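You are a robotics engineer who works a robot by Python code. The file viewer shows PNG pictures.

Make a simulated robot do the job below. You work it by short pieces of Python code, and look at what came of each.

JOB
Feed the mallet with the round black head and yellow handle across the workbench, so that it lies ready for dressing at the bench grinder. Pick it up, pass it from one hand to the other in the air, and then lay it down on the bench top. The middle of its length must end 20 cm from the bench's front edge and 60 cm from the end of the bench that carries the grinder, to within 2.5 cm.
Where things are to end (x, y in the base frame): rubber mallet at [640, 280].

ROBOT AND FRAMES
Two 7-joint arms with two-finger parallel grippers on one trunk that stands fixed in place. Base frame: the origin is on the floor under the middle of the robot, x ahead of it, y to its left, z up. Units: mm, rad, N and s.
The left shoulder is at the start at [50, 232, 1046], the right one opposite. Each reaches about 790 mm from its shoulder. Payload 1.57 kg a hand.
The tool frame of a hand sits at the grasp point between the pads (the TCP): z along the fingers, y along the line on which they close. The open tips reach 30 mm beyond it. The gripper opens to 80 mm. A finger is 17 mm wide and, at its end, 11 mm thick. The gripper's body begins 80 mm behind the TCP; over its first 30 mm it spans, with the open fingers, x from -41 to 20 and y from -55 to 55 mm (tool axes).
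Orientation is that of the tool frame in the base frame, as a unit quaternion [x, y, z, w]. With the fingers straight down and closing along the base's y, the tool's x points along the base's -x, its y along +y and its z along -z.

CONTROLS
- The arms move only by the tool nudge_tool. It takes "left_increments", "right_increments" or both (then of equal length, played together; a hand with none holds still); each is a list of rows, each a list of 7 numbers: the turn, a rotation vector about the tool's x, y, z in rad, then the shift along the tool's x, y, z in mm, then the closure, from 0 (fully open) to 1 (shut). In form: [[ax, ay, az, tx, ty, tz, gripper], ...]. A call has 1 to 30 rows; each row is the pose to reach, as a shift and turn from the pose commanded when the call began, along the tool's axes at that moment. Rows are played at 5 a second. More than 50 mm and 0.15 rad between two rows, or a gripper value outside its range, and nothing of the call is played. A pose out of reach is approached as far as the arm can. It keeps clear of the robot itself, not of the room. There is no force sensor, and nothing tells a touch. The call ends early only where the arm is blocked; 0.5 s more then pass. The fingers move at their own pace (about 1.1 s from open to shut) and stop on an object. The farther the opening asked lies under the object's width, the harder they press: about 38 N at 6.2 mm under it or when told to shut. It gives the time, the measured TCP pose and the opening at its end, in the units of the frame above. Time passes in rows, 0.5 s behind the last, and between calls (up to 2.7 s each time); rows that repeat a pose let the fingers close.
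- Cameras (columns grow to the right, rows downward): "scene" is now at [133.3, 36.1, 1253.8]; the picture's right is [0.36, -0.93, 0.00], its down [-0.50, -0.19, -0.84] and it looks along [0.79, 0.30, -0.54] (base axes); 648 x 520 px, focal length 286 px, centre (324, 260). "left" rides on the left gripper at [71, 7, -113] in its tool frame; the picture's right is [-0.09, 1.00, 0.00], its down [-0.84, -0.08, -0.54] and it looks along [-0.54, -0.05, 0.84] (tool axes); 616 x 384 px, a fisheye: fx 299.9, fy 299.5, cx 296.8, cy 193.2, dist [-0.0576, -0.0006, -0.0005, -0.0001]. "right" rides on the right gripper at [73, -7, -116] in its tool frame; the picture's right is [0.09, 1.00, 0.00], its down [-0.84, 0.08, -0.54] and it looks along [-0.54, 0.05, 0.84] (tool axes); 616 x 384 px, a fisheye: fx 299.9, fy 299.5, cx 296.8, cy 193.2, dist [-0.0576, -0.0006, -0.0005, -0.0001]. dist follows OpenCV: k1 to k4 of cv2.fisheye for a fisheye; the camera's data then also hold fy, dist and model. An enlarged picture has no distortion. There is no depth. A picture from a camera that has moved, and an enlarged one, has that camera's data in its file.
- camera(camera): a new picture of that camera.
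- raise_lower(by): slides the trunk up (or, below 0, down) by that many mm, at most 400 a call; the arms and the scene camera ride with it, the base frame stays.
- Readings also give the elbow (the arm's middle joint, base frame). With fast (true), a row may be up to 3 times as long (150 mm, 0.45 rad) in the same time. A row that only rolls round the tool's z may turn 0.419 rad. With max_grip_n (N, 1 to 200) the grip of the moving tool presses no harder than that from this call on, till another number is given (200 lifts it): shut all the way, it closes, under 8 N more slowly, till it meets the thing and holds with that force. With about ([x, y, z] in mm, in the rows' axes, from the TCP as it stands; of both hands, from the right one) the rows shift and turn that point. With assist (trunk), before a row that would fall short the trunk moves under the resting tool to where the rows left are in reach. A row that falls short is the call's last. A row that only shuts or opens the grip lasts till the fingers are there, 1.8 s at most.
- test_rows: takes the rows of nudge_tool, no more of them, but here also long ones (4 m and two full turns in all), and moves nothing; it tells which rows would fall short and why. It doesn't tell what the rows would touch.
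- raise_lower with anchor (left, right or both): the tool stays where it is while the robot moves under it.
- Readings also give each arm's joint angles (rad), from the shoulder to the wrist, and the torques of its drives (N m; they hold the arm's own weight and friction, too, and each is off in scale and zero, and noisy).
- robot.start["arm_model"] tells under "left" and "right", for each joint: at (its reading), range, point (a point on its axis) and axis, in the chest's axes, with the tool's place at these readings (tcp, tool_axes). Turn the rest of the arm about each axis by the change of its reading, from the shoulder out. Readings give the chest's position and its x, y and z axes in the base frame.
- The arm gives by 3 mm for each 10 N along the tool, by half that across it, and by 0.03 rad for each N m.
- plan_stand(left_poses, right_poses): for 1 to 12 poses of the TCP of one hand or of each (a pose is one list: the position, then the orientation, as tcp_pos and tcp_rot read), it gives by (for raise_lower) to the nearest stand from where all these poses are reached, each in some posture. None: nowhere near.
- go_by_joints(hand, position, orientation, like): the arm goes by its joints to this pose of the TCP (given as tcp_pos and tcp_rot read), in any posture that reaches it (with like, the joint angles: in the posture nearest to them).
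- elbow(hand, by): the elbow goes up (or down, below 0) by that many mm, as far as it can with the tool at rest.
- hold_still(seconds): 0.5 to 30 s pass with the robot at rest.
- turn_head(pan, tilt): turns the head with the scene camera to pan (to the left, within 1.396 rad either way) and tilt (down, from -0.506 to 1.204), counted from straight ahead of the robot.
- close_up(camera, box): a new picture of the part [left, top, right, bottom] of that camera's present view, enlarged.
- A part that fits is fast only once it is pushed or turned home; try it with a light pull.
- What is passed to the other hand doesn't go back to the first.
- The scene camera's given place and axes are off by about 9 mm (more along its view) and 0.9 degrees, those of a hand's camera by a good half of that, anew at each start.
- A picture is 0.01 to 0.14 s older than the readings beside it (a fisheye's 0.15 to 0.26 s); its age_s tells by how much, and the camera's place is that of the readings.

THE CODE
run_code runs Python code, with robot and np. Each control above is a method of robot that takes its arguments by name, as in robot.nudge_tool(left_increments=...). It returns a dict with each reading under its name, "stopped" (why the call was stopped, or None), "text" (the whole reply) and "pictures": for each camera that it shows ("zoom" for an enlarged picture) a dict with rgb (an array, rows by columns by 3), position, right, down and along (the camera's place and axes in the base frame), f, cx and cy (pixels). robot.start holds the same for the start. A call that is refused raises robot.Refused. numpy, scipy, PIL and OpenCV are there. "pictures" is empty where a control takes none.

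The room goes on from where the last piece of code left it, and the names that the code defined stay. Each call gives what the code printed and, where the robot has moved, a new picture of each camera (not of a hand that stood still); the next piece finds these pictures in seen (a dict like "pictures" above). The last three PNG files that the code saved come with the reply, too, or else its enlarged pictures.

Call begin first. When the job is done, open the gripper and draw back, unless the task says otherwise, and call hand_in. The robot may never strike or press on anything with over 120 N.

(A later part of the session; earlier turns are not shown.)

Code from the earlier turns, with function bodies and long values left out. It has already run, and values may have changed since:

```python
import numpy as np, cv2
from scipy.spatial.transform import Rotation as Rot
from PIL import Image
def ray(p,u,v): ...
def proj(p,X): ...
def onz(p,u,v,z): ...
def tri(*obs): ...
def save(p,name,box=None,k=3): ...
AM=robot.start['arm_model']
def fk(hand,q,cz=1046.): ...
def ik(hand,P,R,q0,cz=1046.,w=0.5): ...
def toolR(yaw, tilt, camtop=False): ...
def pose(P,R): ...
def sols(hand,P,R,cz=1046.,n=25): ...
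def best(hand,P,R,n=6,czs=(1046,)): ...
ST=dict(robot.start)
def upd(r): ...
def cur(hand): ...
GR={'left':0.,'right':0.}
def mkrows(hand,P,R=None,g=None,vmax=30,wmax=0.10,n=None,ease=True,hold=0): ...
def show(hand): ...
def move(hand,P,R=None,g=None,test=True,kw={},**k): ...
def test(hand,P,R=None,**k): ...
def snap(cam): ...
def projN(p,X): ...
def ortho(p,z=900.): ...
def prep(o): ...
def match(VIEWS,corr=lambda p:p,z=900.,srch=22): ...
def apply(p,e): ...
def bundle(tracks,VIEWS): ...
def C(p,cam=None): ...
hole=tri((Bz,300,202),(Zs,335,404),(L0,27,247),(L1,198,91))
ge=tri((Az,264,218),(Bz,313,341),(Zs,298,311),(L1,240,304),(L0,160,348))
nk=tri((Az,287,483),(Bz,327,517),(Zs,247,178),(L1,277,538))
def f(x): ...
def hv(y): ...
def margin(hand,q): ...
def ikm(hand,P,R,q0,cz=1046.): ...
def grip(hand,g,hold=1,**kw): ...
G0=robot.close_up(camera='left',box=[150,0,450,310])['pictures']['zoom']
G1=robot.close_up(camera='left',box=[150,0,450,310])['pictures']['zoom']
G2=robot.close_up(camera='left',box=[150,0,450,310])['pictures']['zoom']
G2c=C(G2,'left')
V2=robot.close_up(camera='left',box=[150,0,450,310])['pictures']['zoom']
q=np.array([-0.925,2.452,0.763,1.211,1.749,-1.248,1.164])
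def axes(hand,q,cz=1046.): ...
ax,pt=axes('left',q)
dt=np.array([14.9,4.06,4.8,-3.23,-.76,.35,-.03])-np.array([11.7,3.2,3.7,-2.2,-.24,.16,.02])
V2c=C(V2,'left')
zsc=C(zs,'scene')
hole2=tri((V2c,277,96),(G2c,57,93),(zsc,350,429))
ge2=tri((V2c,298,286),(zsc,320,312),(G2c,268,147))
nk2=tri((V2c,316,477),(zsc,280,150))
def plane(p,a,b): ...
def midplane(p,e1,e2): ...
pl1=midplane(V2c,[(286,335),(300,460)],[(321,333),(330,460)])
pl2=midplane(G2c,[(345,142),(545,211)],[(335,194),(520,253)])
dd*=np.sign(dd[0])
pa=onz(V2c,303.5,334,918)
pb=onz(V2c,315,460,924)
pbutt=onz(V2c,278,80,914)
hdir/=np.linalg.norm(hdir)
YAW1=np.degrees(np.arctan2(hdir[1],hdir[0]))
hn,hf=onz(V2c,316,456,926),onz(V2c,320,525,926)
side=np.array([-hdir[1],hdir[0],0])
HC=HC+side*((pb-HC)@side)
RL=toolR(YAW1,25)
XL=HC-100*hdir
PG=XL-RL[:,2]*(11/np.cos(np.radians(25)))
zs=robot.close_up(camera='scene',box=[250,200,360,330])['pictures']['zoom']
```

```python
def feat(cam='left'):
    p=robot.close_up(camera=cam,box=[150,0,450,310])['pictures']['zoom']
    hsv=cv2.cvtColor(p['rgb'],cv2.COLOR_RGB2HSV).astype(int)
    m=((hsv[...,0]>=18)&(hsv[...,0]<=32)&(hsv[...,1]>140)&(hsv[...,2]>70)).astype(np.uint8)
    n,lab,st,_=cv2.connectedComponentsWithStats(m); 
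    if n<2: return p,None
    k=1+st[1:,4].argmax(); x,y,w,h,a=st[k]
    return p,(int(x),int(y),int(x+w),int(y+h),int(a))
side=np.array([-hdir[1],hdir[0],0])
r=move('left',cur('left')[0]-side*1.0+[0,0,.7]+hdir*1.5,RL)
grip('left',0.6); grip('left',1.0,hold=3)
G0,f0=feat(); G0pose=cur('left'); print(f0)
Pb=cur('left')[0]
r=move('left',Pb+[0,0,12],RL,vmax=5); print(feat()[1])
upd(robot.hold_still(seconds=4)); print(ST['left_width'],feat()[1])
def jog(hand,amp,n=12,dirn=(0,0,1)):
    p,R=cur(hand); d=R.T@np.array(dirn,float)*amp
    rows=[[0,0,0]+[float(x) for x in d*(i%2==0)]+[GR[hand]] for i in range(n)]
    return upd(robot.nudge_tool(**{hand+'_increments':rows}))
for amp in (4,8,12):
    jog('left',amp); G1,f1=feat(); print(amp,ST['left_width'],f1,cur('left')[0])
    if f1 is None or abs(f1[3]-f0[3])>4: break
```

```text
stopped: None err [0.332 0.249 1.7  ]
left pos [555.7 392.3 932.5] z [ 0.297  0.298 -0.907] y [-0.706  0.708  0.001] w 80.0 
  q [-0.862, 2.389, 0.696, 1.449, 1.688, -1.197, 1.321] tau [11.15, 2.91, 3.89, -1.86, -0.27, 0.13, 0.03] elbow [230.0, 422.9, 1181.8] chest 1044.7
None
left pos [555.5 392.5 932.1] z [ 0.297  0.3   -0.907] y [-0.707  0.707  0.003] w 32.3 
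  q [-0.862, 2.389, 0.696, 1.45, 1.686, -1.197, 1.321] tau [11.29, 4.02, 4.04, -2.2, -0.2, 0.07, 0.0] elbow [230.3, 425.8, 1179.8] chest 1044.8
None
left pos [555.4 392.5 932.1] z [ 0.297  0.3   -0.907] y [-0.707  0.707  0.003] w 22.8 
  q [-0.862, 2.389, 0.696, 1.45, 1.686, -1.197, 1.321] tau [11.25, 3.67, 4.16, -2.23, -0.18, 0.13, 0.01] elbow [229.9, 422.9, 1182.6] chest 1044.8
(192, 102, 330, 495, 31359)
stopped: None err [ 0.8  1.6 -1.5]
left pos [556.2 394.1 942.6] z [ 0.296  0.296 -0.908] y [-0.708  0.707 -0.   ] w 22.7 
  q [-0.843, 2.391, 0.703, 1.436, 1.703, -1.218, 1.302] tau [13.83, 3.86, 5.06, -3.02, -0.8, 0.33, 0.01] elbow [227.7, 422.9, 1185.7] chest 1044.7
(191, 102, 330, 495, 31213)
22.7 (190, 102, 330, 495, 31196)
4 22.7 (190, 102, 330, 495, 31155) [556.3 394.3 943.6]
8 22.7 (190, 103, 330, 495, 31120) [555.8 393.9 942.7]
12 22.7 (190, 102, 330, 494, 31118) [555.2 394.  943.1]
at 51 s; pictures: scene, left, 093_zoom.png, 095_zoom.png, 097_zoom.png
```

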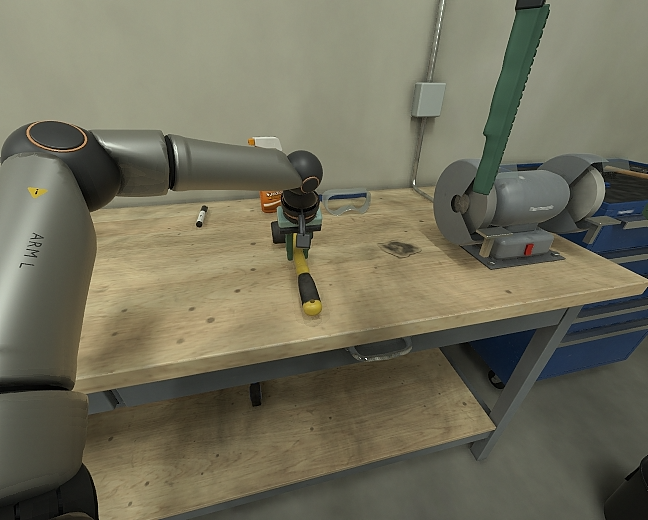

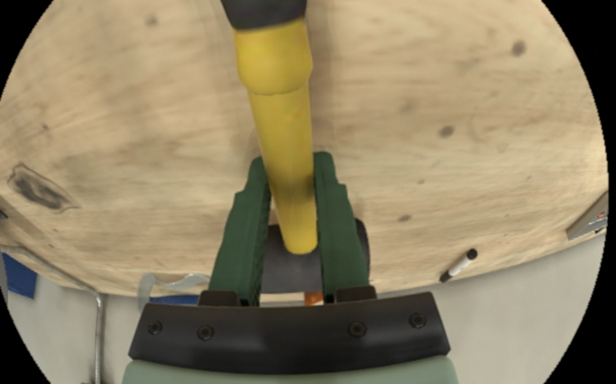

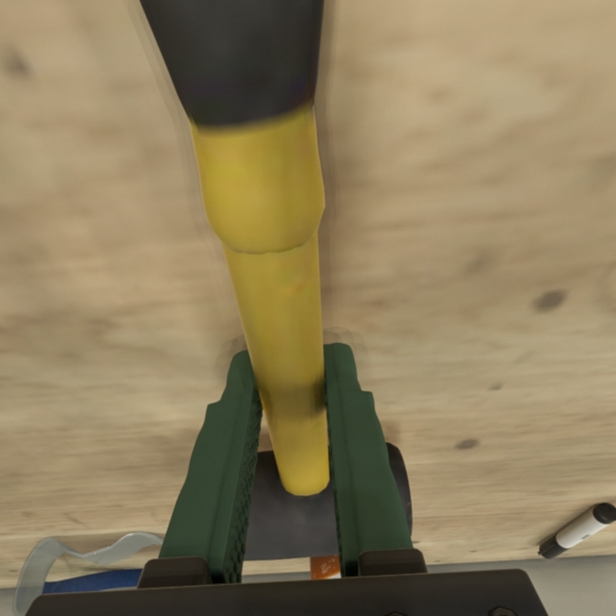

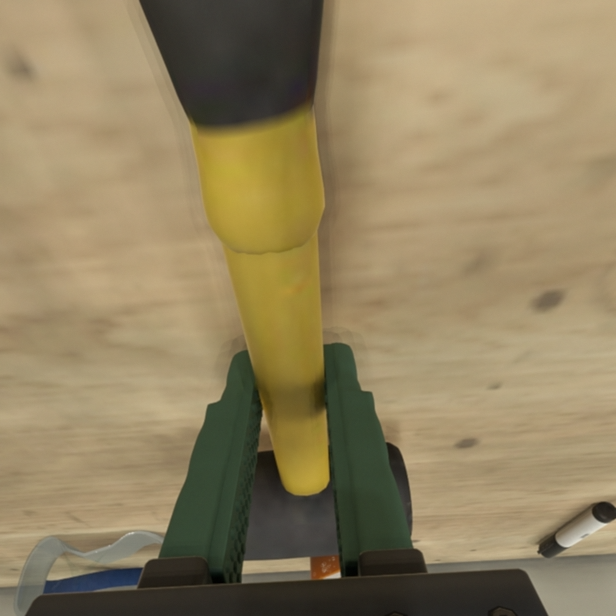

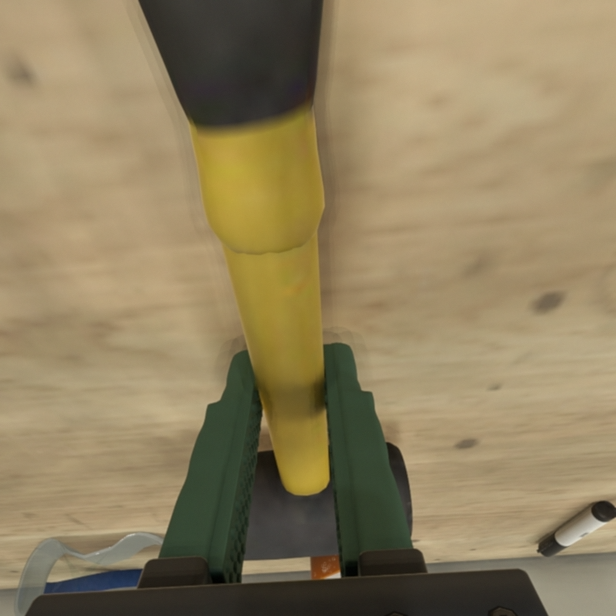

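```python
for N in (29,23):
    upd(robot.nudge_tool(left_increments=[[0,0,0,0,0,0,1.]]*5,max_grip_n=N))
    G1,f1=feat(); print(N,ST['left_width'],f1,ST['left_joint torques'])
    if f1 is None or abs(f1[3]-f0[3])>3: break
upd(robot.nudge_tool(left_increments=[[0,0,0,0,0,0,1.]]*5,max_grip_n=200))
G1,f1=feat(); print(ST['left_width'],f1)
```

```text
29 22.7 (189, 103, 330, 495, 31107) [13.6, 4.56, 5.25, -3.12, -0.79, 0.25, 0.0]
23 22.8 (189, 103, 330, 494, 31110) [13.68, 4.22, 5.22, -3.08, -0.78, 0.25, -0.01]
22.7 (189, 103, 330, 494, 31083)
at 54 s; pictures: scene, 100_zoom.png, 102_zoom.png, 104_zoom.png
```

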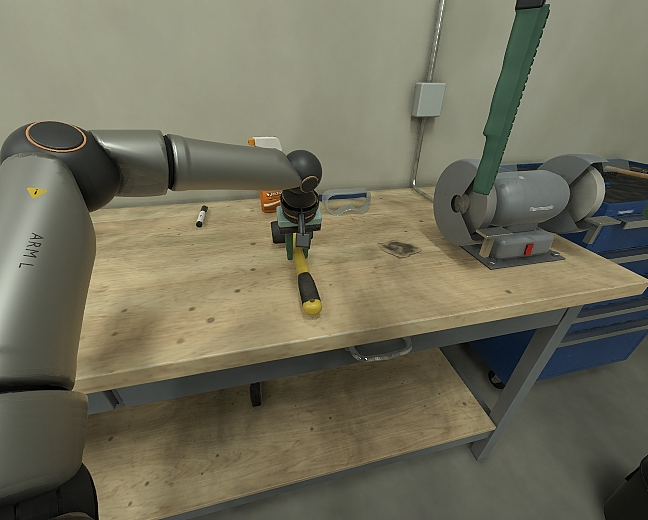

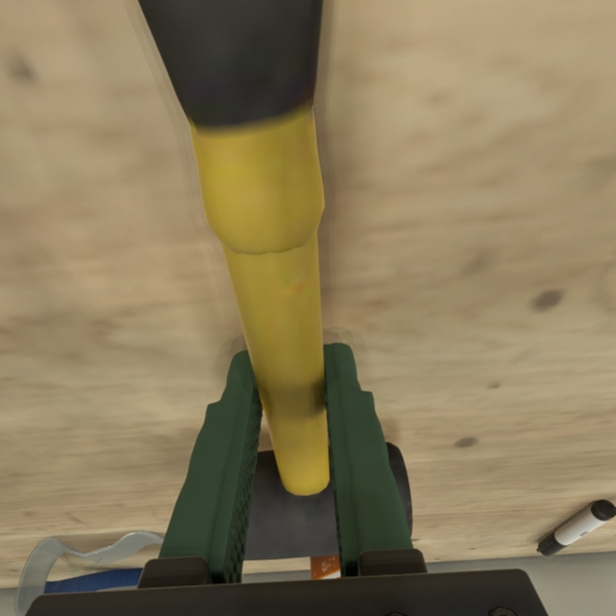

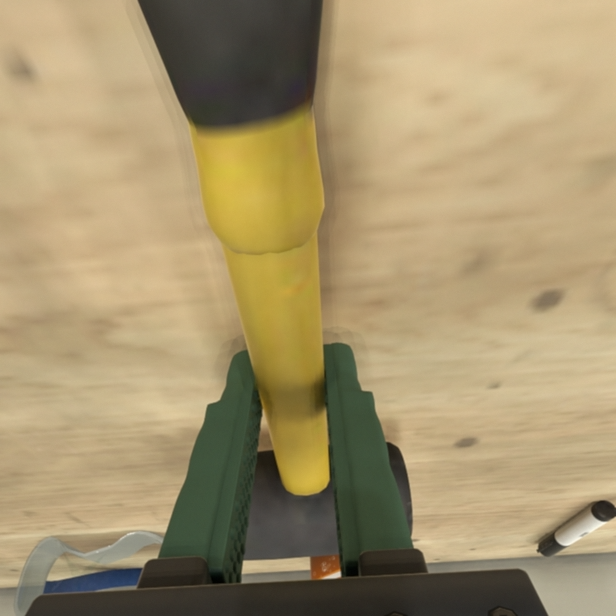

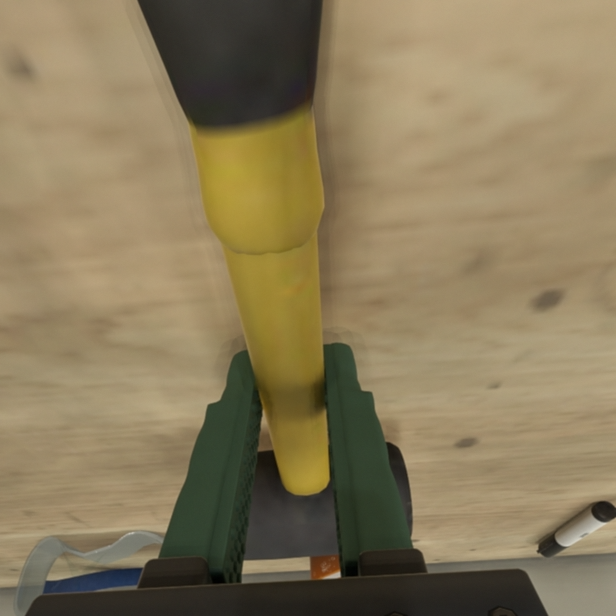

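```python
p,R=G0pose
MH=R.T@(np.array([HC[0],HC[1],926.])-p); MB=R.T@(np.array([*(HC-295*hdir)[:2],911.])-p); print(MH,MB)
def held(hand='left'):
    g,f=feat(hand); print('  held?',ST[hand+'_width'],f); return ST[hand+'_width']>18 and f is not None
for P,yaw in [([550,388,975],YAW1),([545,380,1010],YAW1),([525,350,1025],0)]:
    move('left',P,toolR(yaw,25),vmax=10,wmax=.06)
    if not held(): break
```

```text
[-92.804   0.992  49.92 ] [180.981   1.259 -60.946]
stopped: None err [1.3 0.  0.3]
left pos [551.3 388.  975.3] z [ 0.303  0.299 -0.905] y [-0.706  0.708 -0.003] w 22.7 
  q [-0.789, 2.395, 0.733, 1.436, 1.723, -1.286, 1.288] tau [13.8, 4.78, 5.3, -2.89, -0.81, 0.22, 0.05] elbow [221.0, 422.3, 1195.5] chest 1044.6
  held? 22.7 (189, 102, 330, 494, 30794)
stopped: None err [ 0.3 -1.5 -0.1]
left pos [ 545.3  378.5 1009.9] z [ 0.299  0.303 -0.905] y [-0.706  0.709  0.004] w 22.7 
  q [-0.728, 2.417, 0.752, 1.422, 1.765, -1.361, 1.265] tau [13.09, 5.21, 5.3, -3.6, -0.77, 0.22, -0.05] elbow [214.7, 415.9, 1208.5] chest 1044.6
  held? 22.7 (189, 103, 330, 494, 30714)
stopped: None err [-2.7  0.1  0.8]
left pos [ 522.3  350.1 1025.8] z [ 0.42   0.    -0.908] y [-0.002  1.    -0.   ] w 22.7 
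  q [-0.663, 2.197, 0.862, 1.573, 1.855, -1.267, 0.49] tau [11.76, 5.32, 6.59, -2.73, -0.26, 0.94, -0.04] elbow [171.6, 466.7, 1184.0] chest 1044.6
  held? 22.7 (189, 103, 330, 494, 30783)
at 62 s; pictures: scene, left, 107_zoom.png, 109_zoom.png, 111_zoom.png
```

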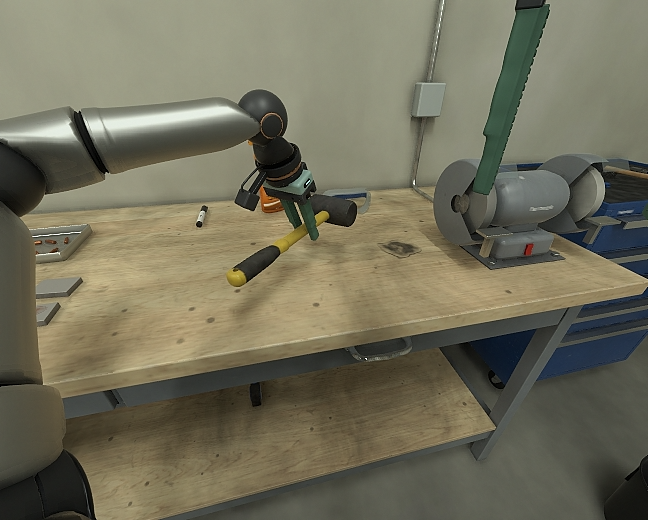

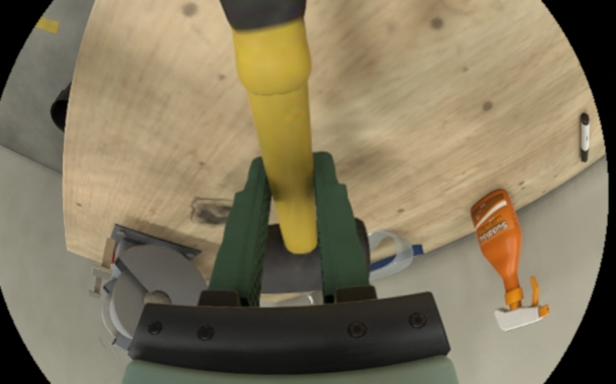

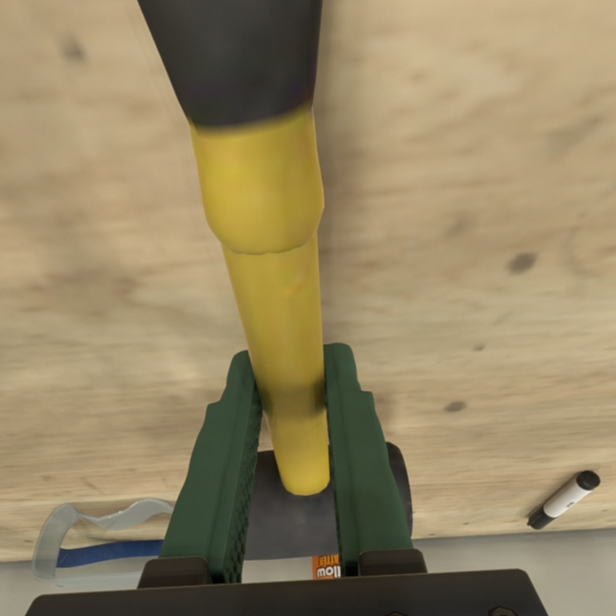

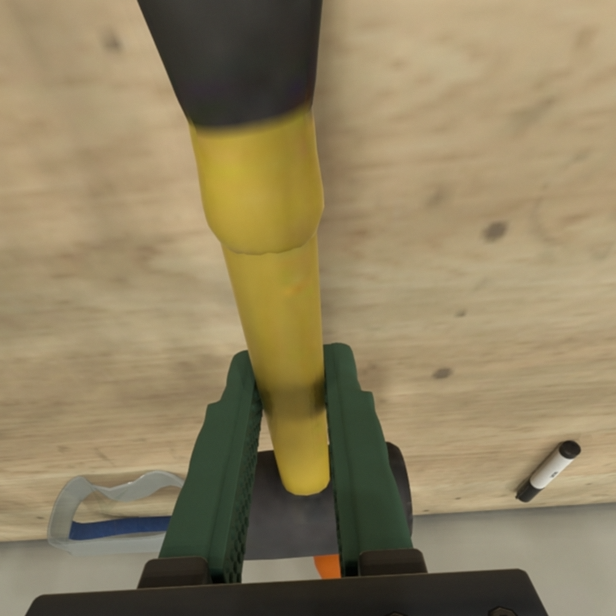

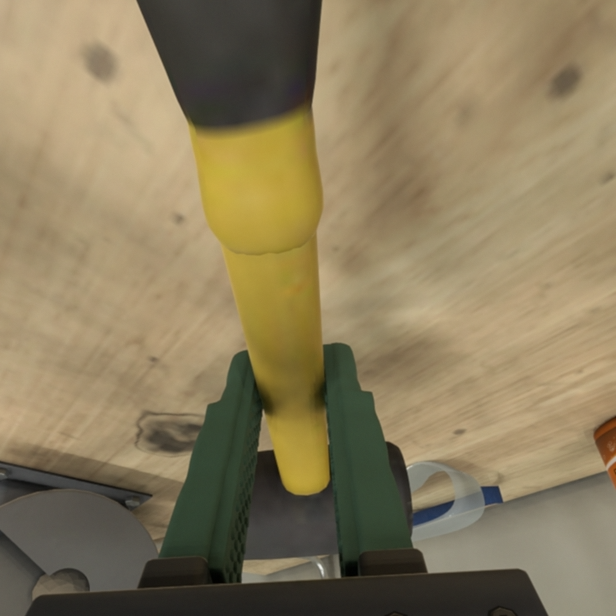

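```python
for P,yaw in [([505,325,1035],-50),([490,298,1040],-100)]:
    r=test('left',P,toolR(yaw,25),vmax=10,wmax=.06)
    if 'every row' not in r['text']: break
    move('left',P,toolR(yaw,25),vmax=10,wmax=.06)
    if not held(): break
zs=robot.close_up(camera='scene',box=[230,170,430,330])['pictures']['zoom']
```

```text
22 every row is in reach
stopped: None err [ 2.2  0.3 -0.1]
left pos [ 507.2  325.3 1034.9] z [ 0.271 -0.327 -0.905] y [ 0.768  0.64  -0.001] w 22.7 
  q [-0.799, 2.143, 1.051, 1.412, 2.155, -1.401, -0.525] tau [11.31, 5.69, 6.66, -2.06, 0.65, 0.79, -0.04] elbow [181.5, 471.9, 1158.5] chest 1043.8
  held? 22.7 (189, 105, 330, 494, 29112)
22 every row is in reach
stopped: None err [-0.5  0.1 -0.2]
left pos [ 489.5  298.1 1039.8] z [-0.069 -0.421 -0.905] y [ 0.986 -0.168  0.003] w 22.7 
  q [-0.946, 2.332, 1.122, 1.107, 2.377, -1.73, -1.422] tau [12.79, 3.77, 5.4, -1.57, 1.07, 0.2, 0.01] elbow [228.4, 434.2, 1162.4] chest 1044.7
  held? 22.7 (188, 109, 330, 494, 28433)
at 71 s; pictures: scene, left, 115_zoom.png, 118_zoom.png, 119_zoom.png
```

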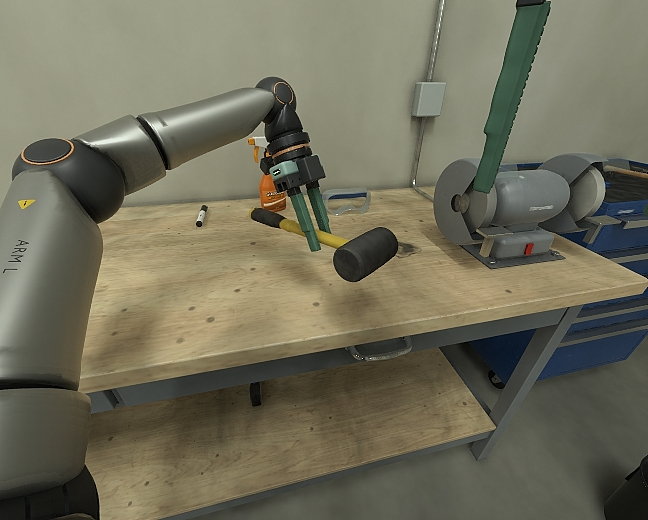

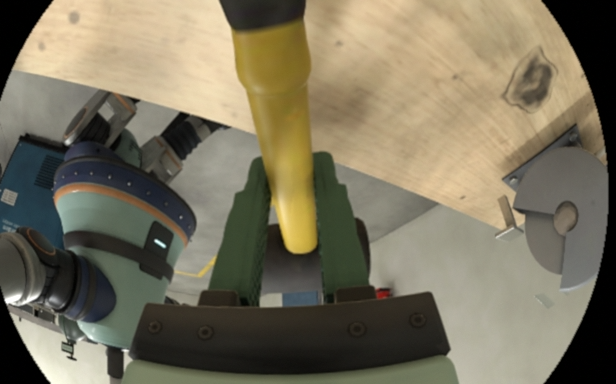

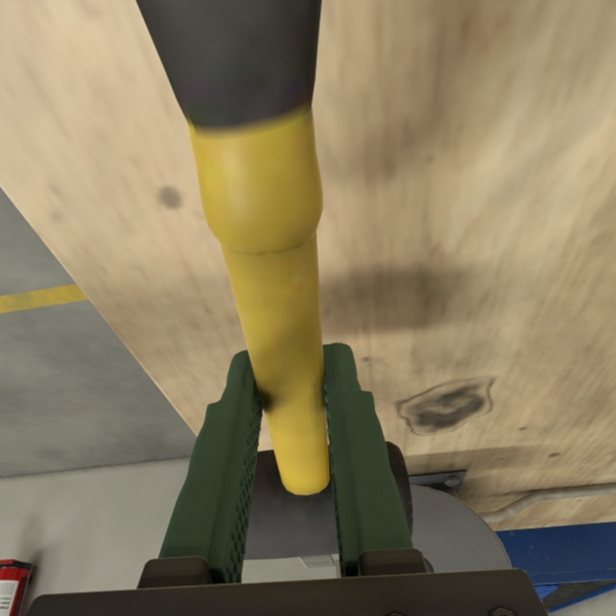

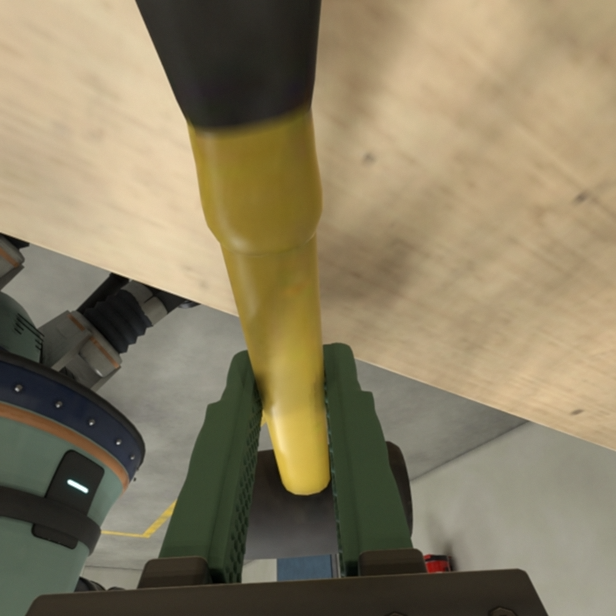

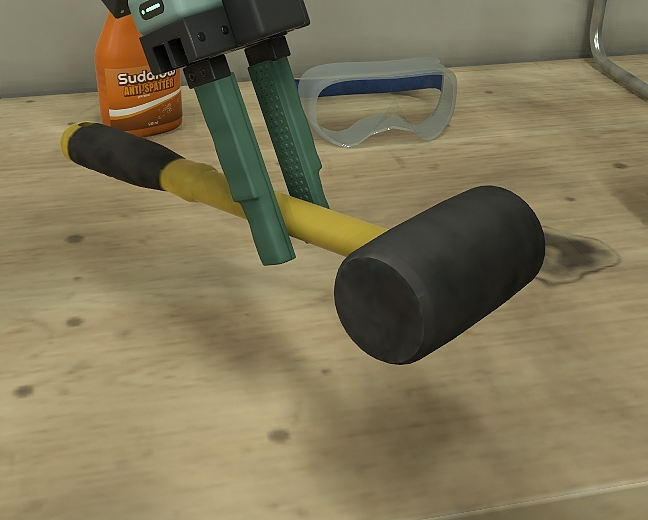

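```python
from PIL import ImageDraw
def mallet_from(hand,MH,MB):
    p,R=cur(hand); H=p+R@MH; Bt=p+R@MB; u=(Bt-H)/np.linalg.norm(Bt-H)
    s=R[:,1]-u*(R[:,1]@u); s/=np.linalg.norm(s); w=np.cross(u,s)
    if w[2]<0: w=-w; s=-s
    return H,u,s,w
MH[1]=0;MB[1]=0
H,u,s,w=mallet_from('left',MH,MB); print(H,u,s,w)
def rgrasp(dR,t,th):
    th=np.radians(th); z=u*np.sin(th)-w*np.cos(th); x=u*np.cos(th)+w*np.sin(th); R=np.c_[x,np.cross(z,x),z]
    return H+u*dR-z*(30-t),R
PR_,RR=rgrasp(67,17,52); print(PR_,RR)
def overlay(p,name,items,k=2):
    im=Image.fromarray(p['rgb']).resize((p['rgb'].shape[1]*k,p['rgb'].shape[0]*k),Image.BICUBIC); D=ImageDraw.Draw(im)
    for pts,col in items:
        uv=(projN(p,np.array(pts,float))+.5)*k; D.line([tuple(a) for a in uv],fill=col,width=1)
    im.save(name)
def fing(P,R,wd,col):
    out=[]
    for sy in (-1,1):
        for yy in (wd/2,wd/2+11):
            out.append(([P+R@[x,sy*yy,z] for x,z in [(-8.5,-70),(-8.5,30),(8.5,30),(8.5,-70)]],col))
    return out
def mal(H,u,s,w,col='red'):
    a=np.linspace(0,2*np.pi,40)
    return [([H+s*e+27*(u*np.cos(t)+w*np.sin(t)) for t in a],col) for e in (-50,50)]+[([H,H+295*u],col)]
zsc=C(zs,'scene')
overlay(zsc,'a.png',mal(H,u,s,w)+fing(*cur('left'),22.7,'cyan')+fing(PR_,RR,22.7,'white'))
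PP=PR_-RR[:,2]*110+w*35
test('right',PP,RR,wmax=.12)
```

```text
[ 471.808  194.368 1034.213] [ 0.168  0.984 -0.056] [-0.986  0.168 -0.003] [0.006 0.055 0.998]
[ 481.405  250.669 1039.044] [[ 0.109  0.986  0.129]
 [ 0.65  -0.168  0.741]
 [ 0.753  0.003 -0.659]]
24 every row is in reach
at 71 s; pictures: scene, a.png
```

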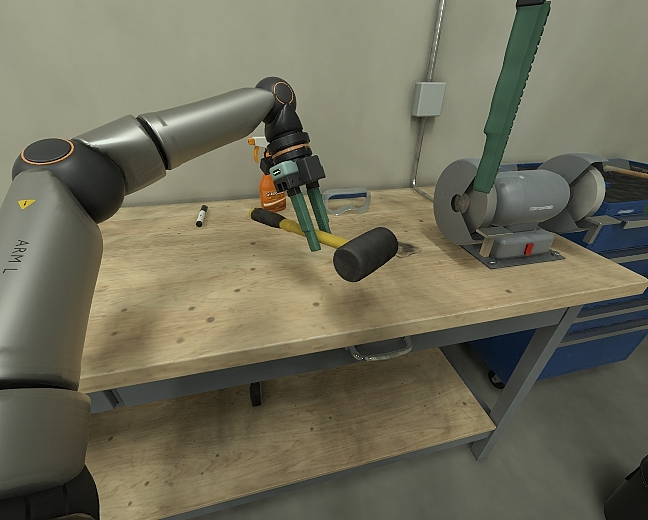

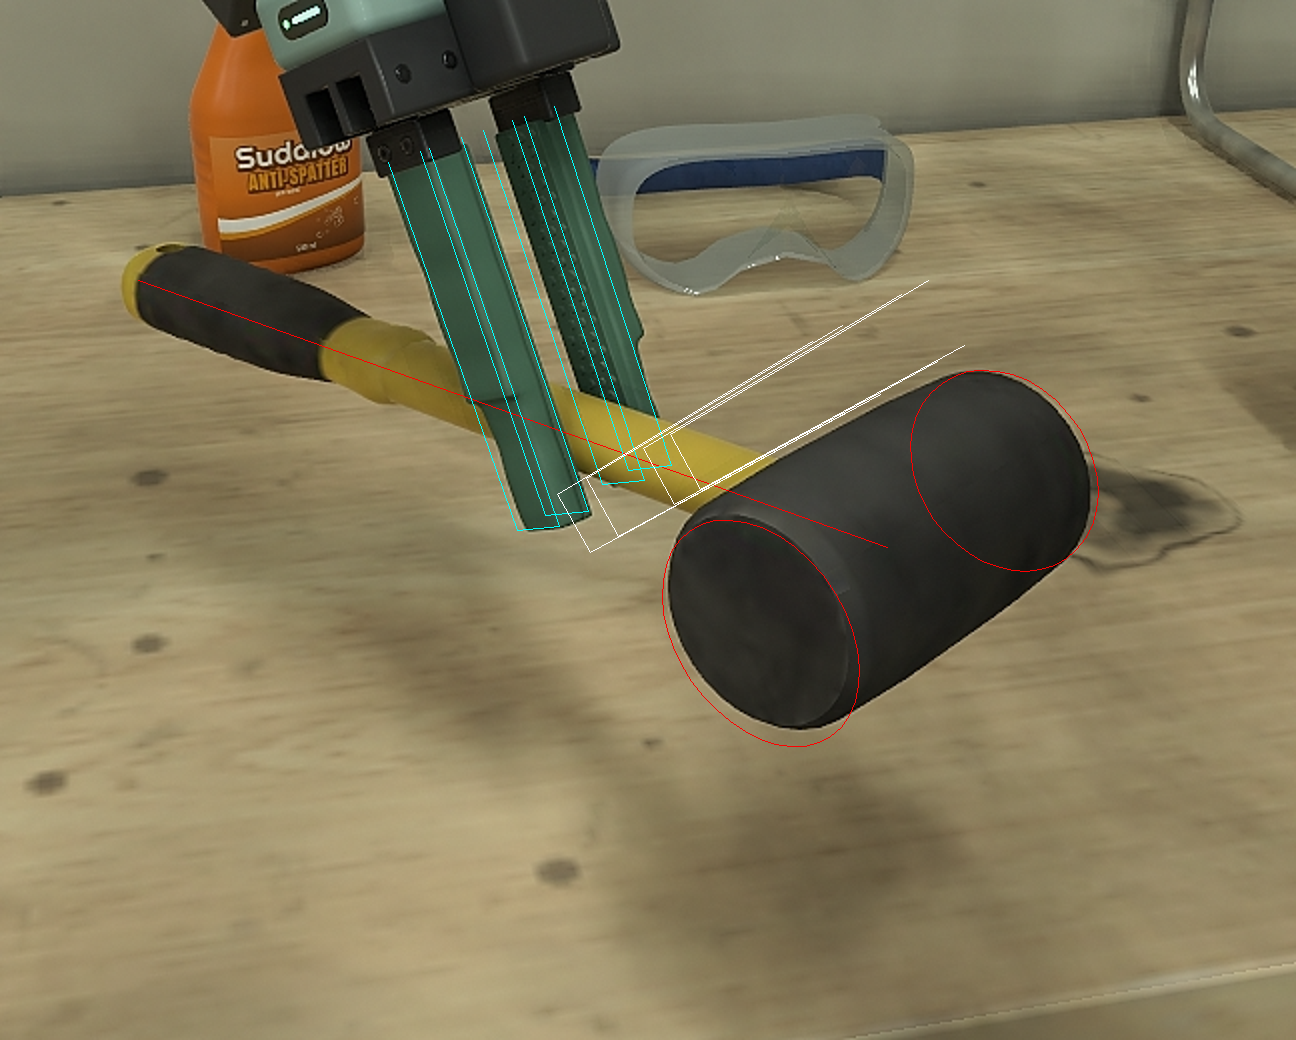

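```python
r=move('right',PP,RR,wmax=.12)
print(held())
test('right',PR_,RR,vmax=15)
zr=robot.close_up(camera='right',box=[150,0,450,310])['pictures']['zoom']
```

```text
stopped: None err [0.219 1.25  0.366]
right pos [ 467.7  172.3 1146.8] z [ 0.125  0.739 -0.662] y [ 0.986 -0.166  0.001] w 79.8 
  q [2.391, -0.047, -2.066, 1.056, -0.152, 0.895, -0.654] tau [11.1, 4.62, 4.17, -4.42, 0.33, -0.55, 0.06] elbow [257.6, -201.4, 1256.3] chest 1046.9
  held? 22.7 (188, 110, 330, 493, 28447)
True
14 every row is in reach
at 77 s; pictures: scene, right, 124_zoom.png, 126_zoom.png
```

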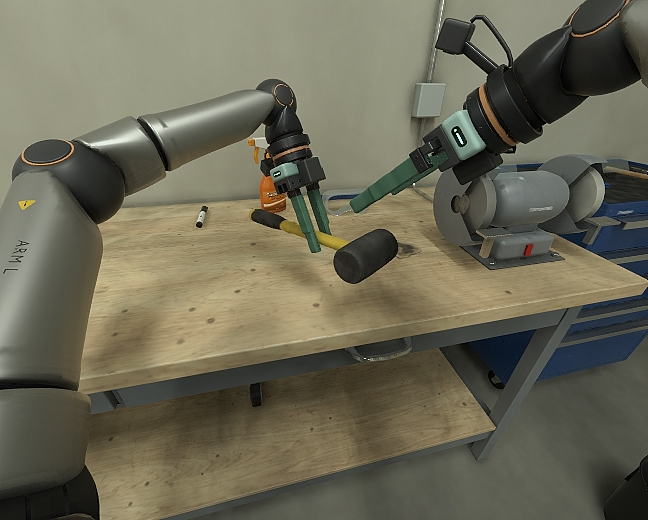

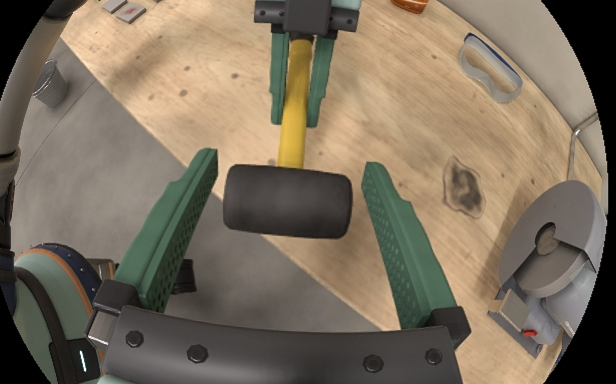

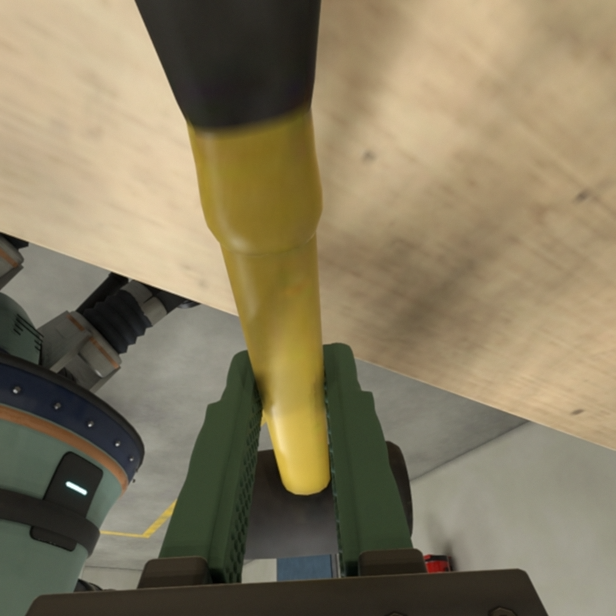

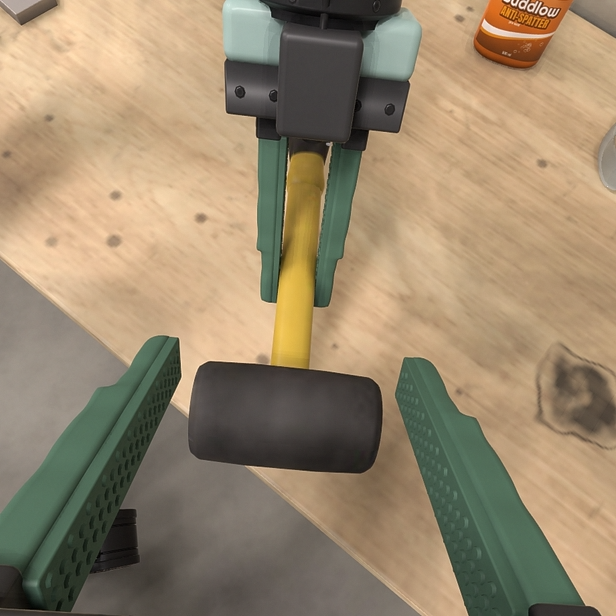

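```python
def refresh(): upd(robot.hold_still(seconds=.5))
H,u,s,w=mallet_from('left',MH,MB); PR_,RR=rgrasp(67,17,52); print(PR_)
r=move('right',PR_-RR[:,2]*20+w*10,RR,vmax=15)
def look(box=[270,170,430,298]):
    global zs,zr
    H,u,s,w=mallet_from('left',MH,MB)
    zs=robot.close_up(camera='scene',box=box)['pictures']['zoom']
    zr=robot.close_up(camera='right',box=[190,50,400,270])['pictures']['zoom']
    it=mal(H,u,s,w)+fing(*cur('left'),ST['left_width'],'cyan')+fing(*cur('right'),ST['right_width'],'white')
    overlay(C(zs,'scene'),'a.png',it); overlay(C(zr,'right'),'b.png',it)
look()
```

```text
[ 481.605  250.769 1038.844]
stopped: None err [0.704 0.306 1.   ]
right pos [ 479.8  236.8 1063. ] z [ 0.129  0.743 -0.656] y [ 0.986 -0.168  0.004] w 79.8 
  q [2.231, -0.23, -2.108, 0.972, -0.162, 0.726, -0.679] tau [11.62, 5.3, 3.94, -4.57, 0.3, -0.51, 0.04] elbow [282.9, -145.7, 1209.1] chest 1049.3
at 79 s; pictures: scene, right, a.png, b.png
```

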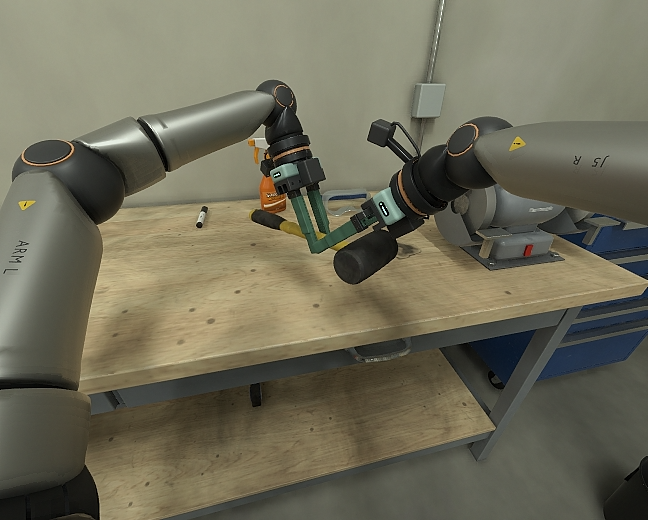

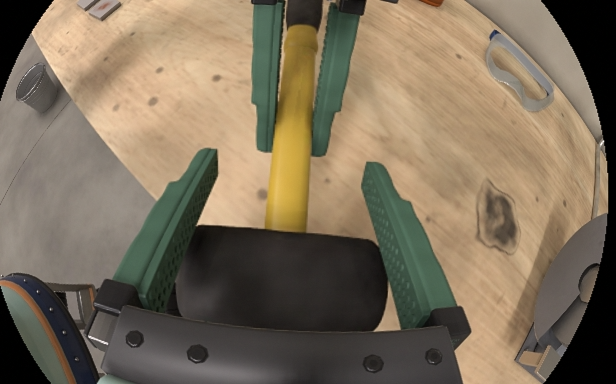

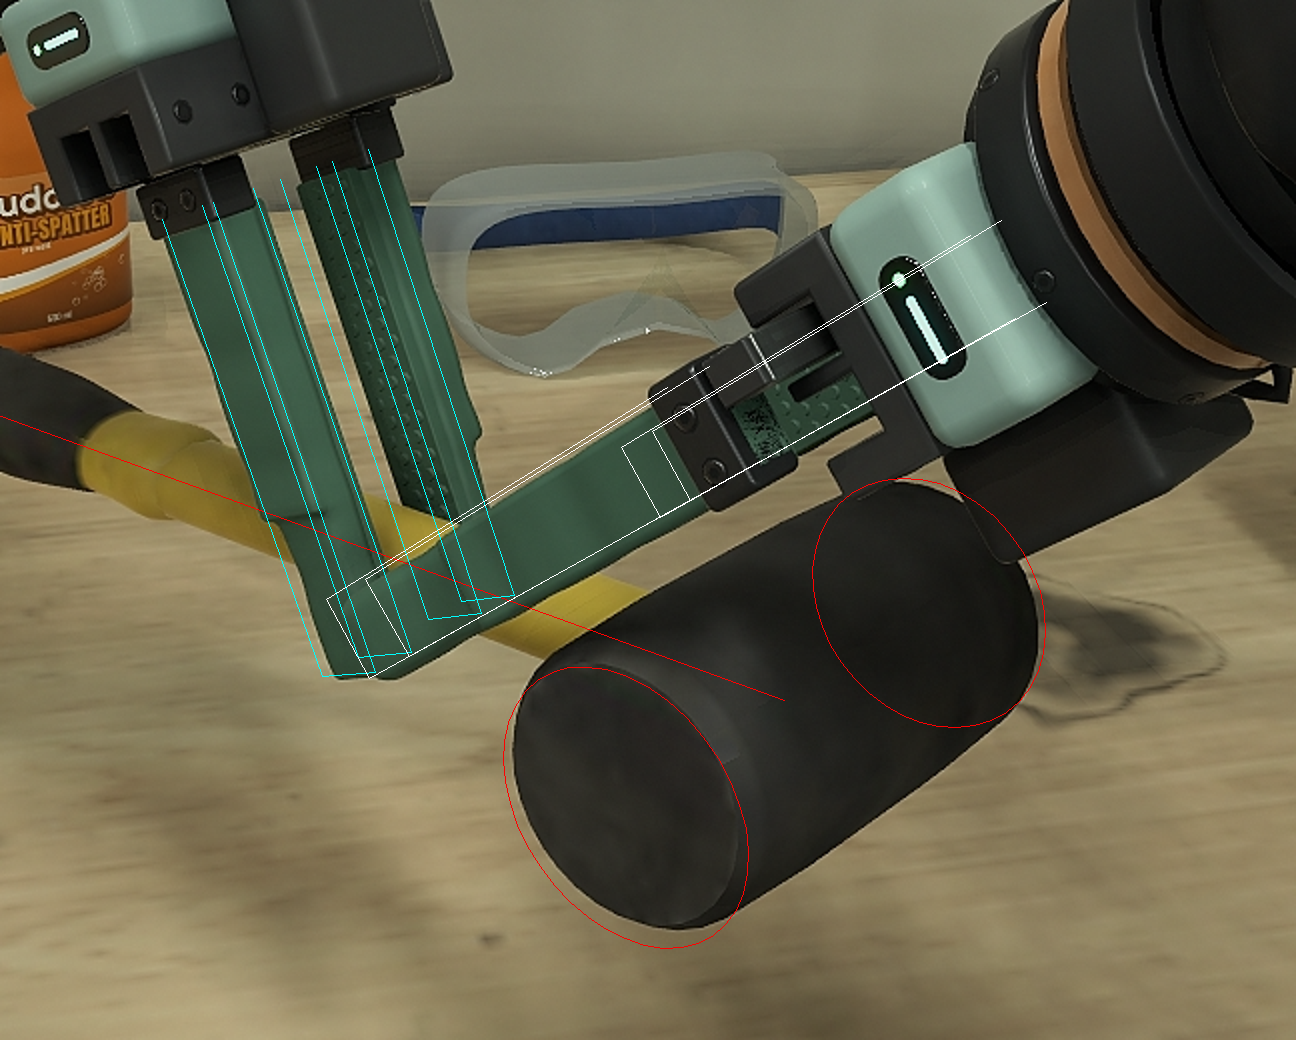

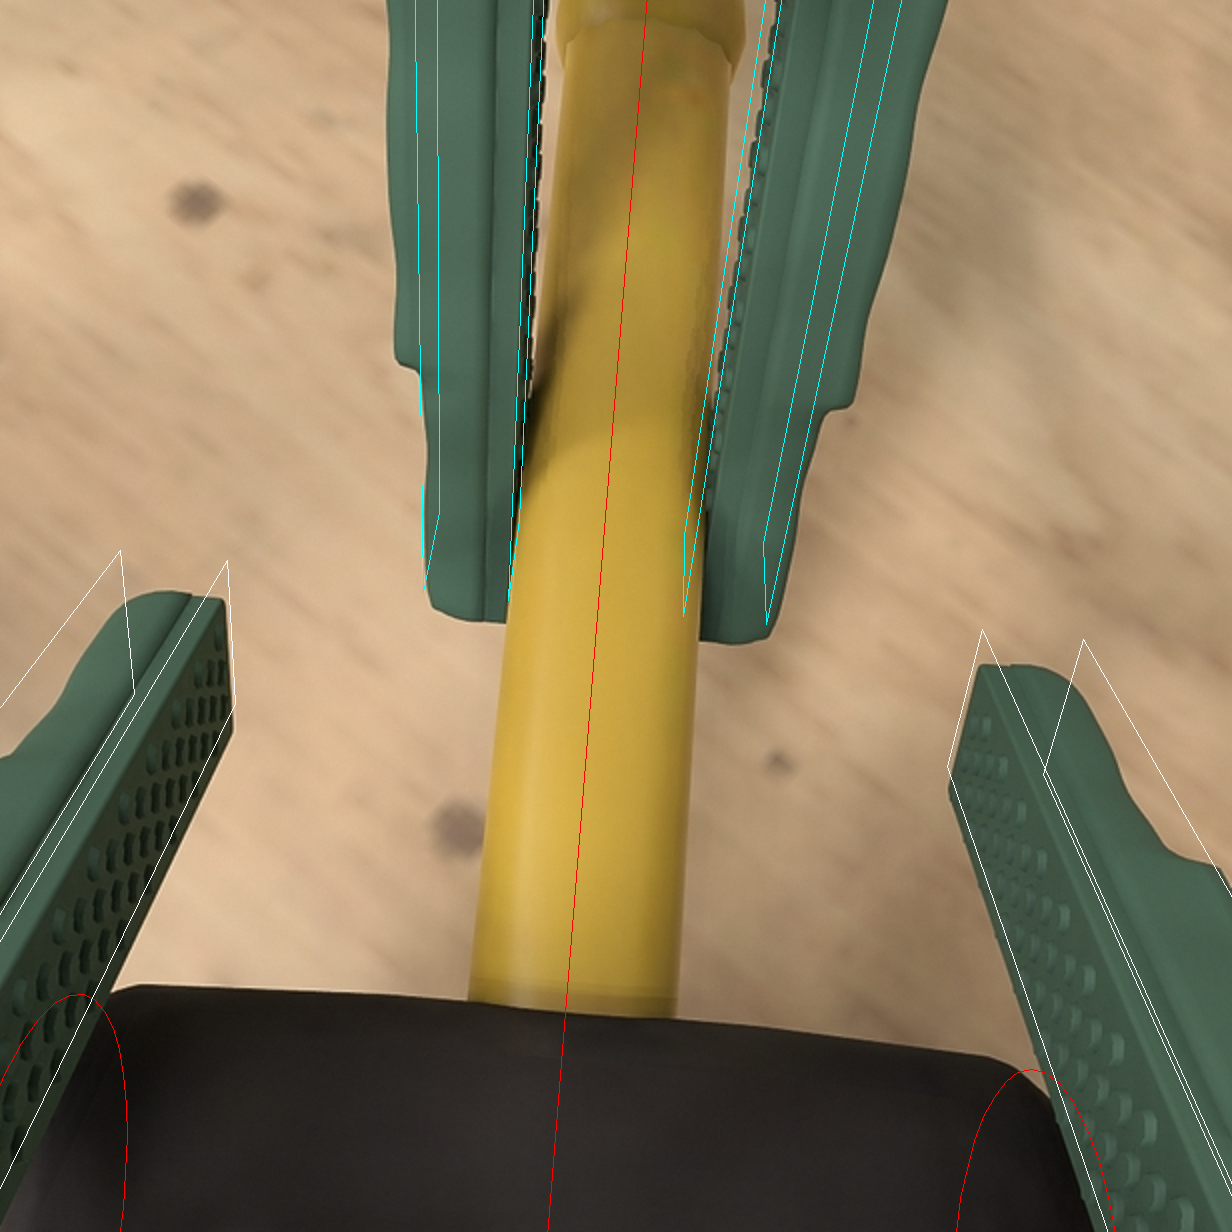

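```python
H,u,s,w=mallet_from('left',MH,MB); PR_,RR=rgrasp(67.5,16,51.3); print(PR_)
r=move('right',PR_,RR,vmax=7,hold=1)
def rel():
    H,u,s,w=mallet_from('left',MH,MB); p,R=cur('right'); z=R[:,2]
    k=-((p-H)@w)/(z@w); X=p+z*k
    print('dR',(X-H)@u,'t',30-k,'lat',(X-H)@s,'theta',np.degrees(np.arctan2(z@u,-z@w)),'y.u',R[:,1]@u,'y.w',R[:,1]@w)
rel()
grip('right',0.3)
rel(); print(held())
look()
```

```text
[ 481.479  250.631 1039.703]
stopped: None err [-0.979 -0.631 -0.303]
right pos [ 480.5  250.  1039.4] z [ 0.125  0.735 -0.667] y [ 0.986 -0.167  0.001] w 79.8 
  q [2.173, -0.279, -2.103, 0.916, -0.211, 0.726, -0.661] tau [11.98, 5.09, 4.05, -3.82, 0.33, -0.64, 0.14] elbow [284.5, -135.2, 1192.2] chest 1043.7
dR 65.88890818881524 t 17.164205018799862 lat 0.6925046348602172 theta 51.37773041131409 y.u 0.0012310495141688255 y.w -0.0020563226863104375
None
right pos [ 480.9  250.1 1038.9] z [ 0.126  0.734 -0.667] y [ 0.986 -0.168  0.   ] w 55.9 
  q [2.171, -0.281, -2.103, 0.915, -0.209, 0.728, -0.661] tau [12.41, 4.99, 4.25, -3.97, 0.32, -0.58, 0.08] elbow [284.5, -135.2, 1192.2] chest 1043.7
dR 66.00274659253768 t 17.314300466329946 lat 0.5223203876984038 theta 51.34193267815943 y.u 8.455500199850282e-05 y.w -0.0026480226216175867
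  held? 22.7 (187, 111, 330, 495, 28949)
True
at 81 s; pictures: scene, right, a.png, b.png
```

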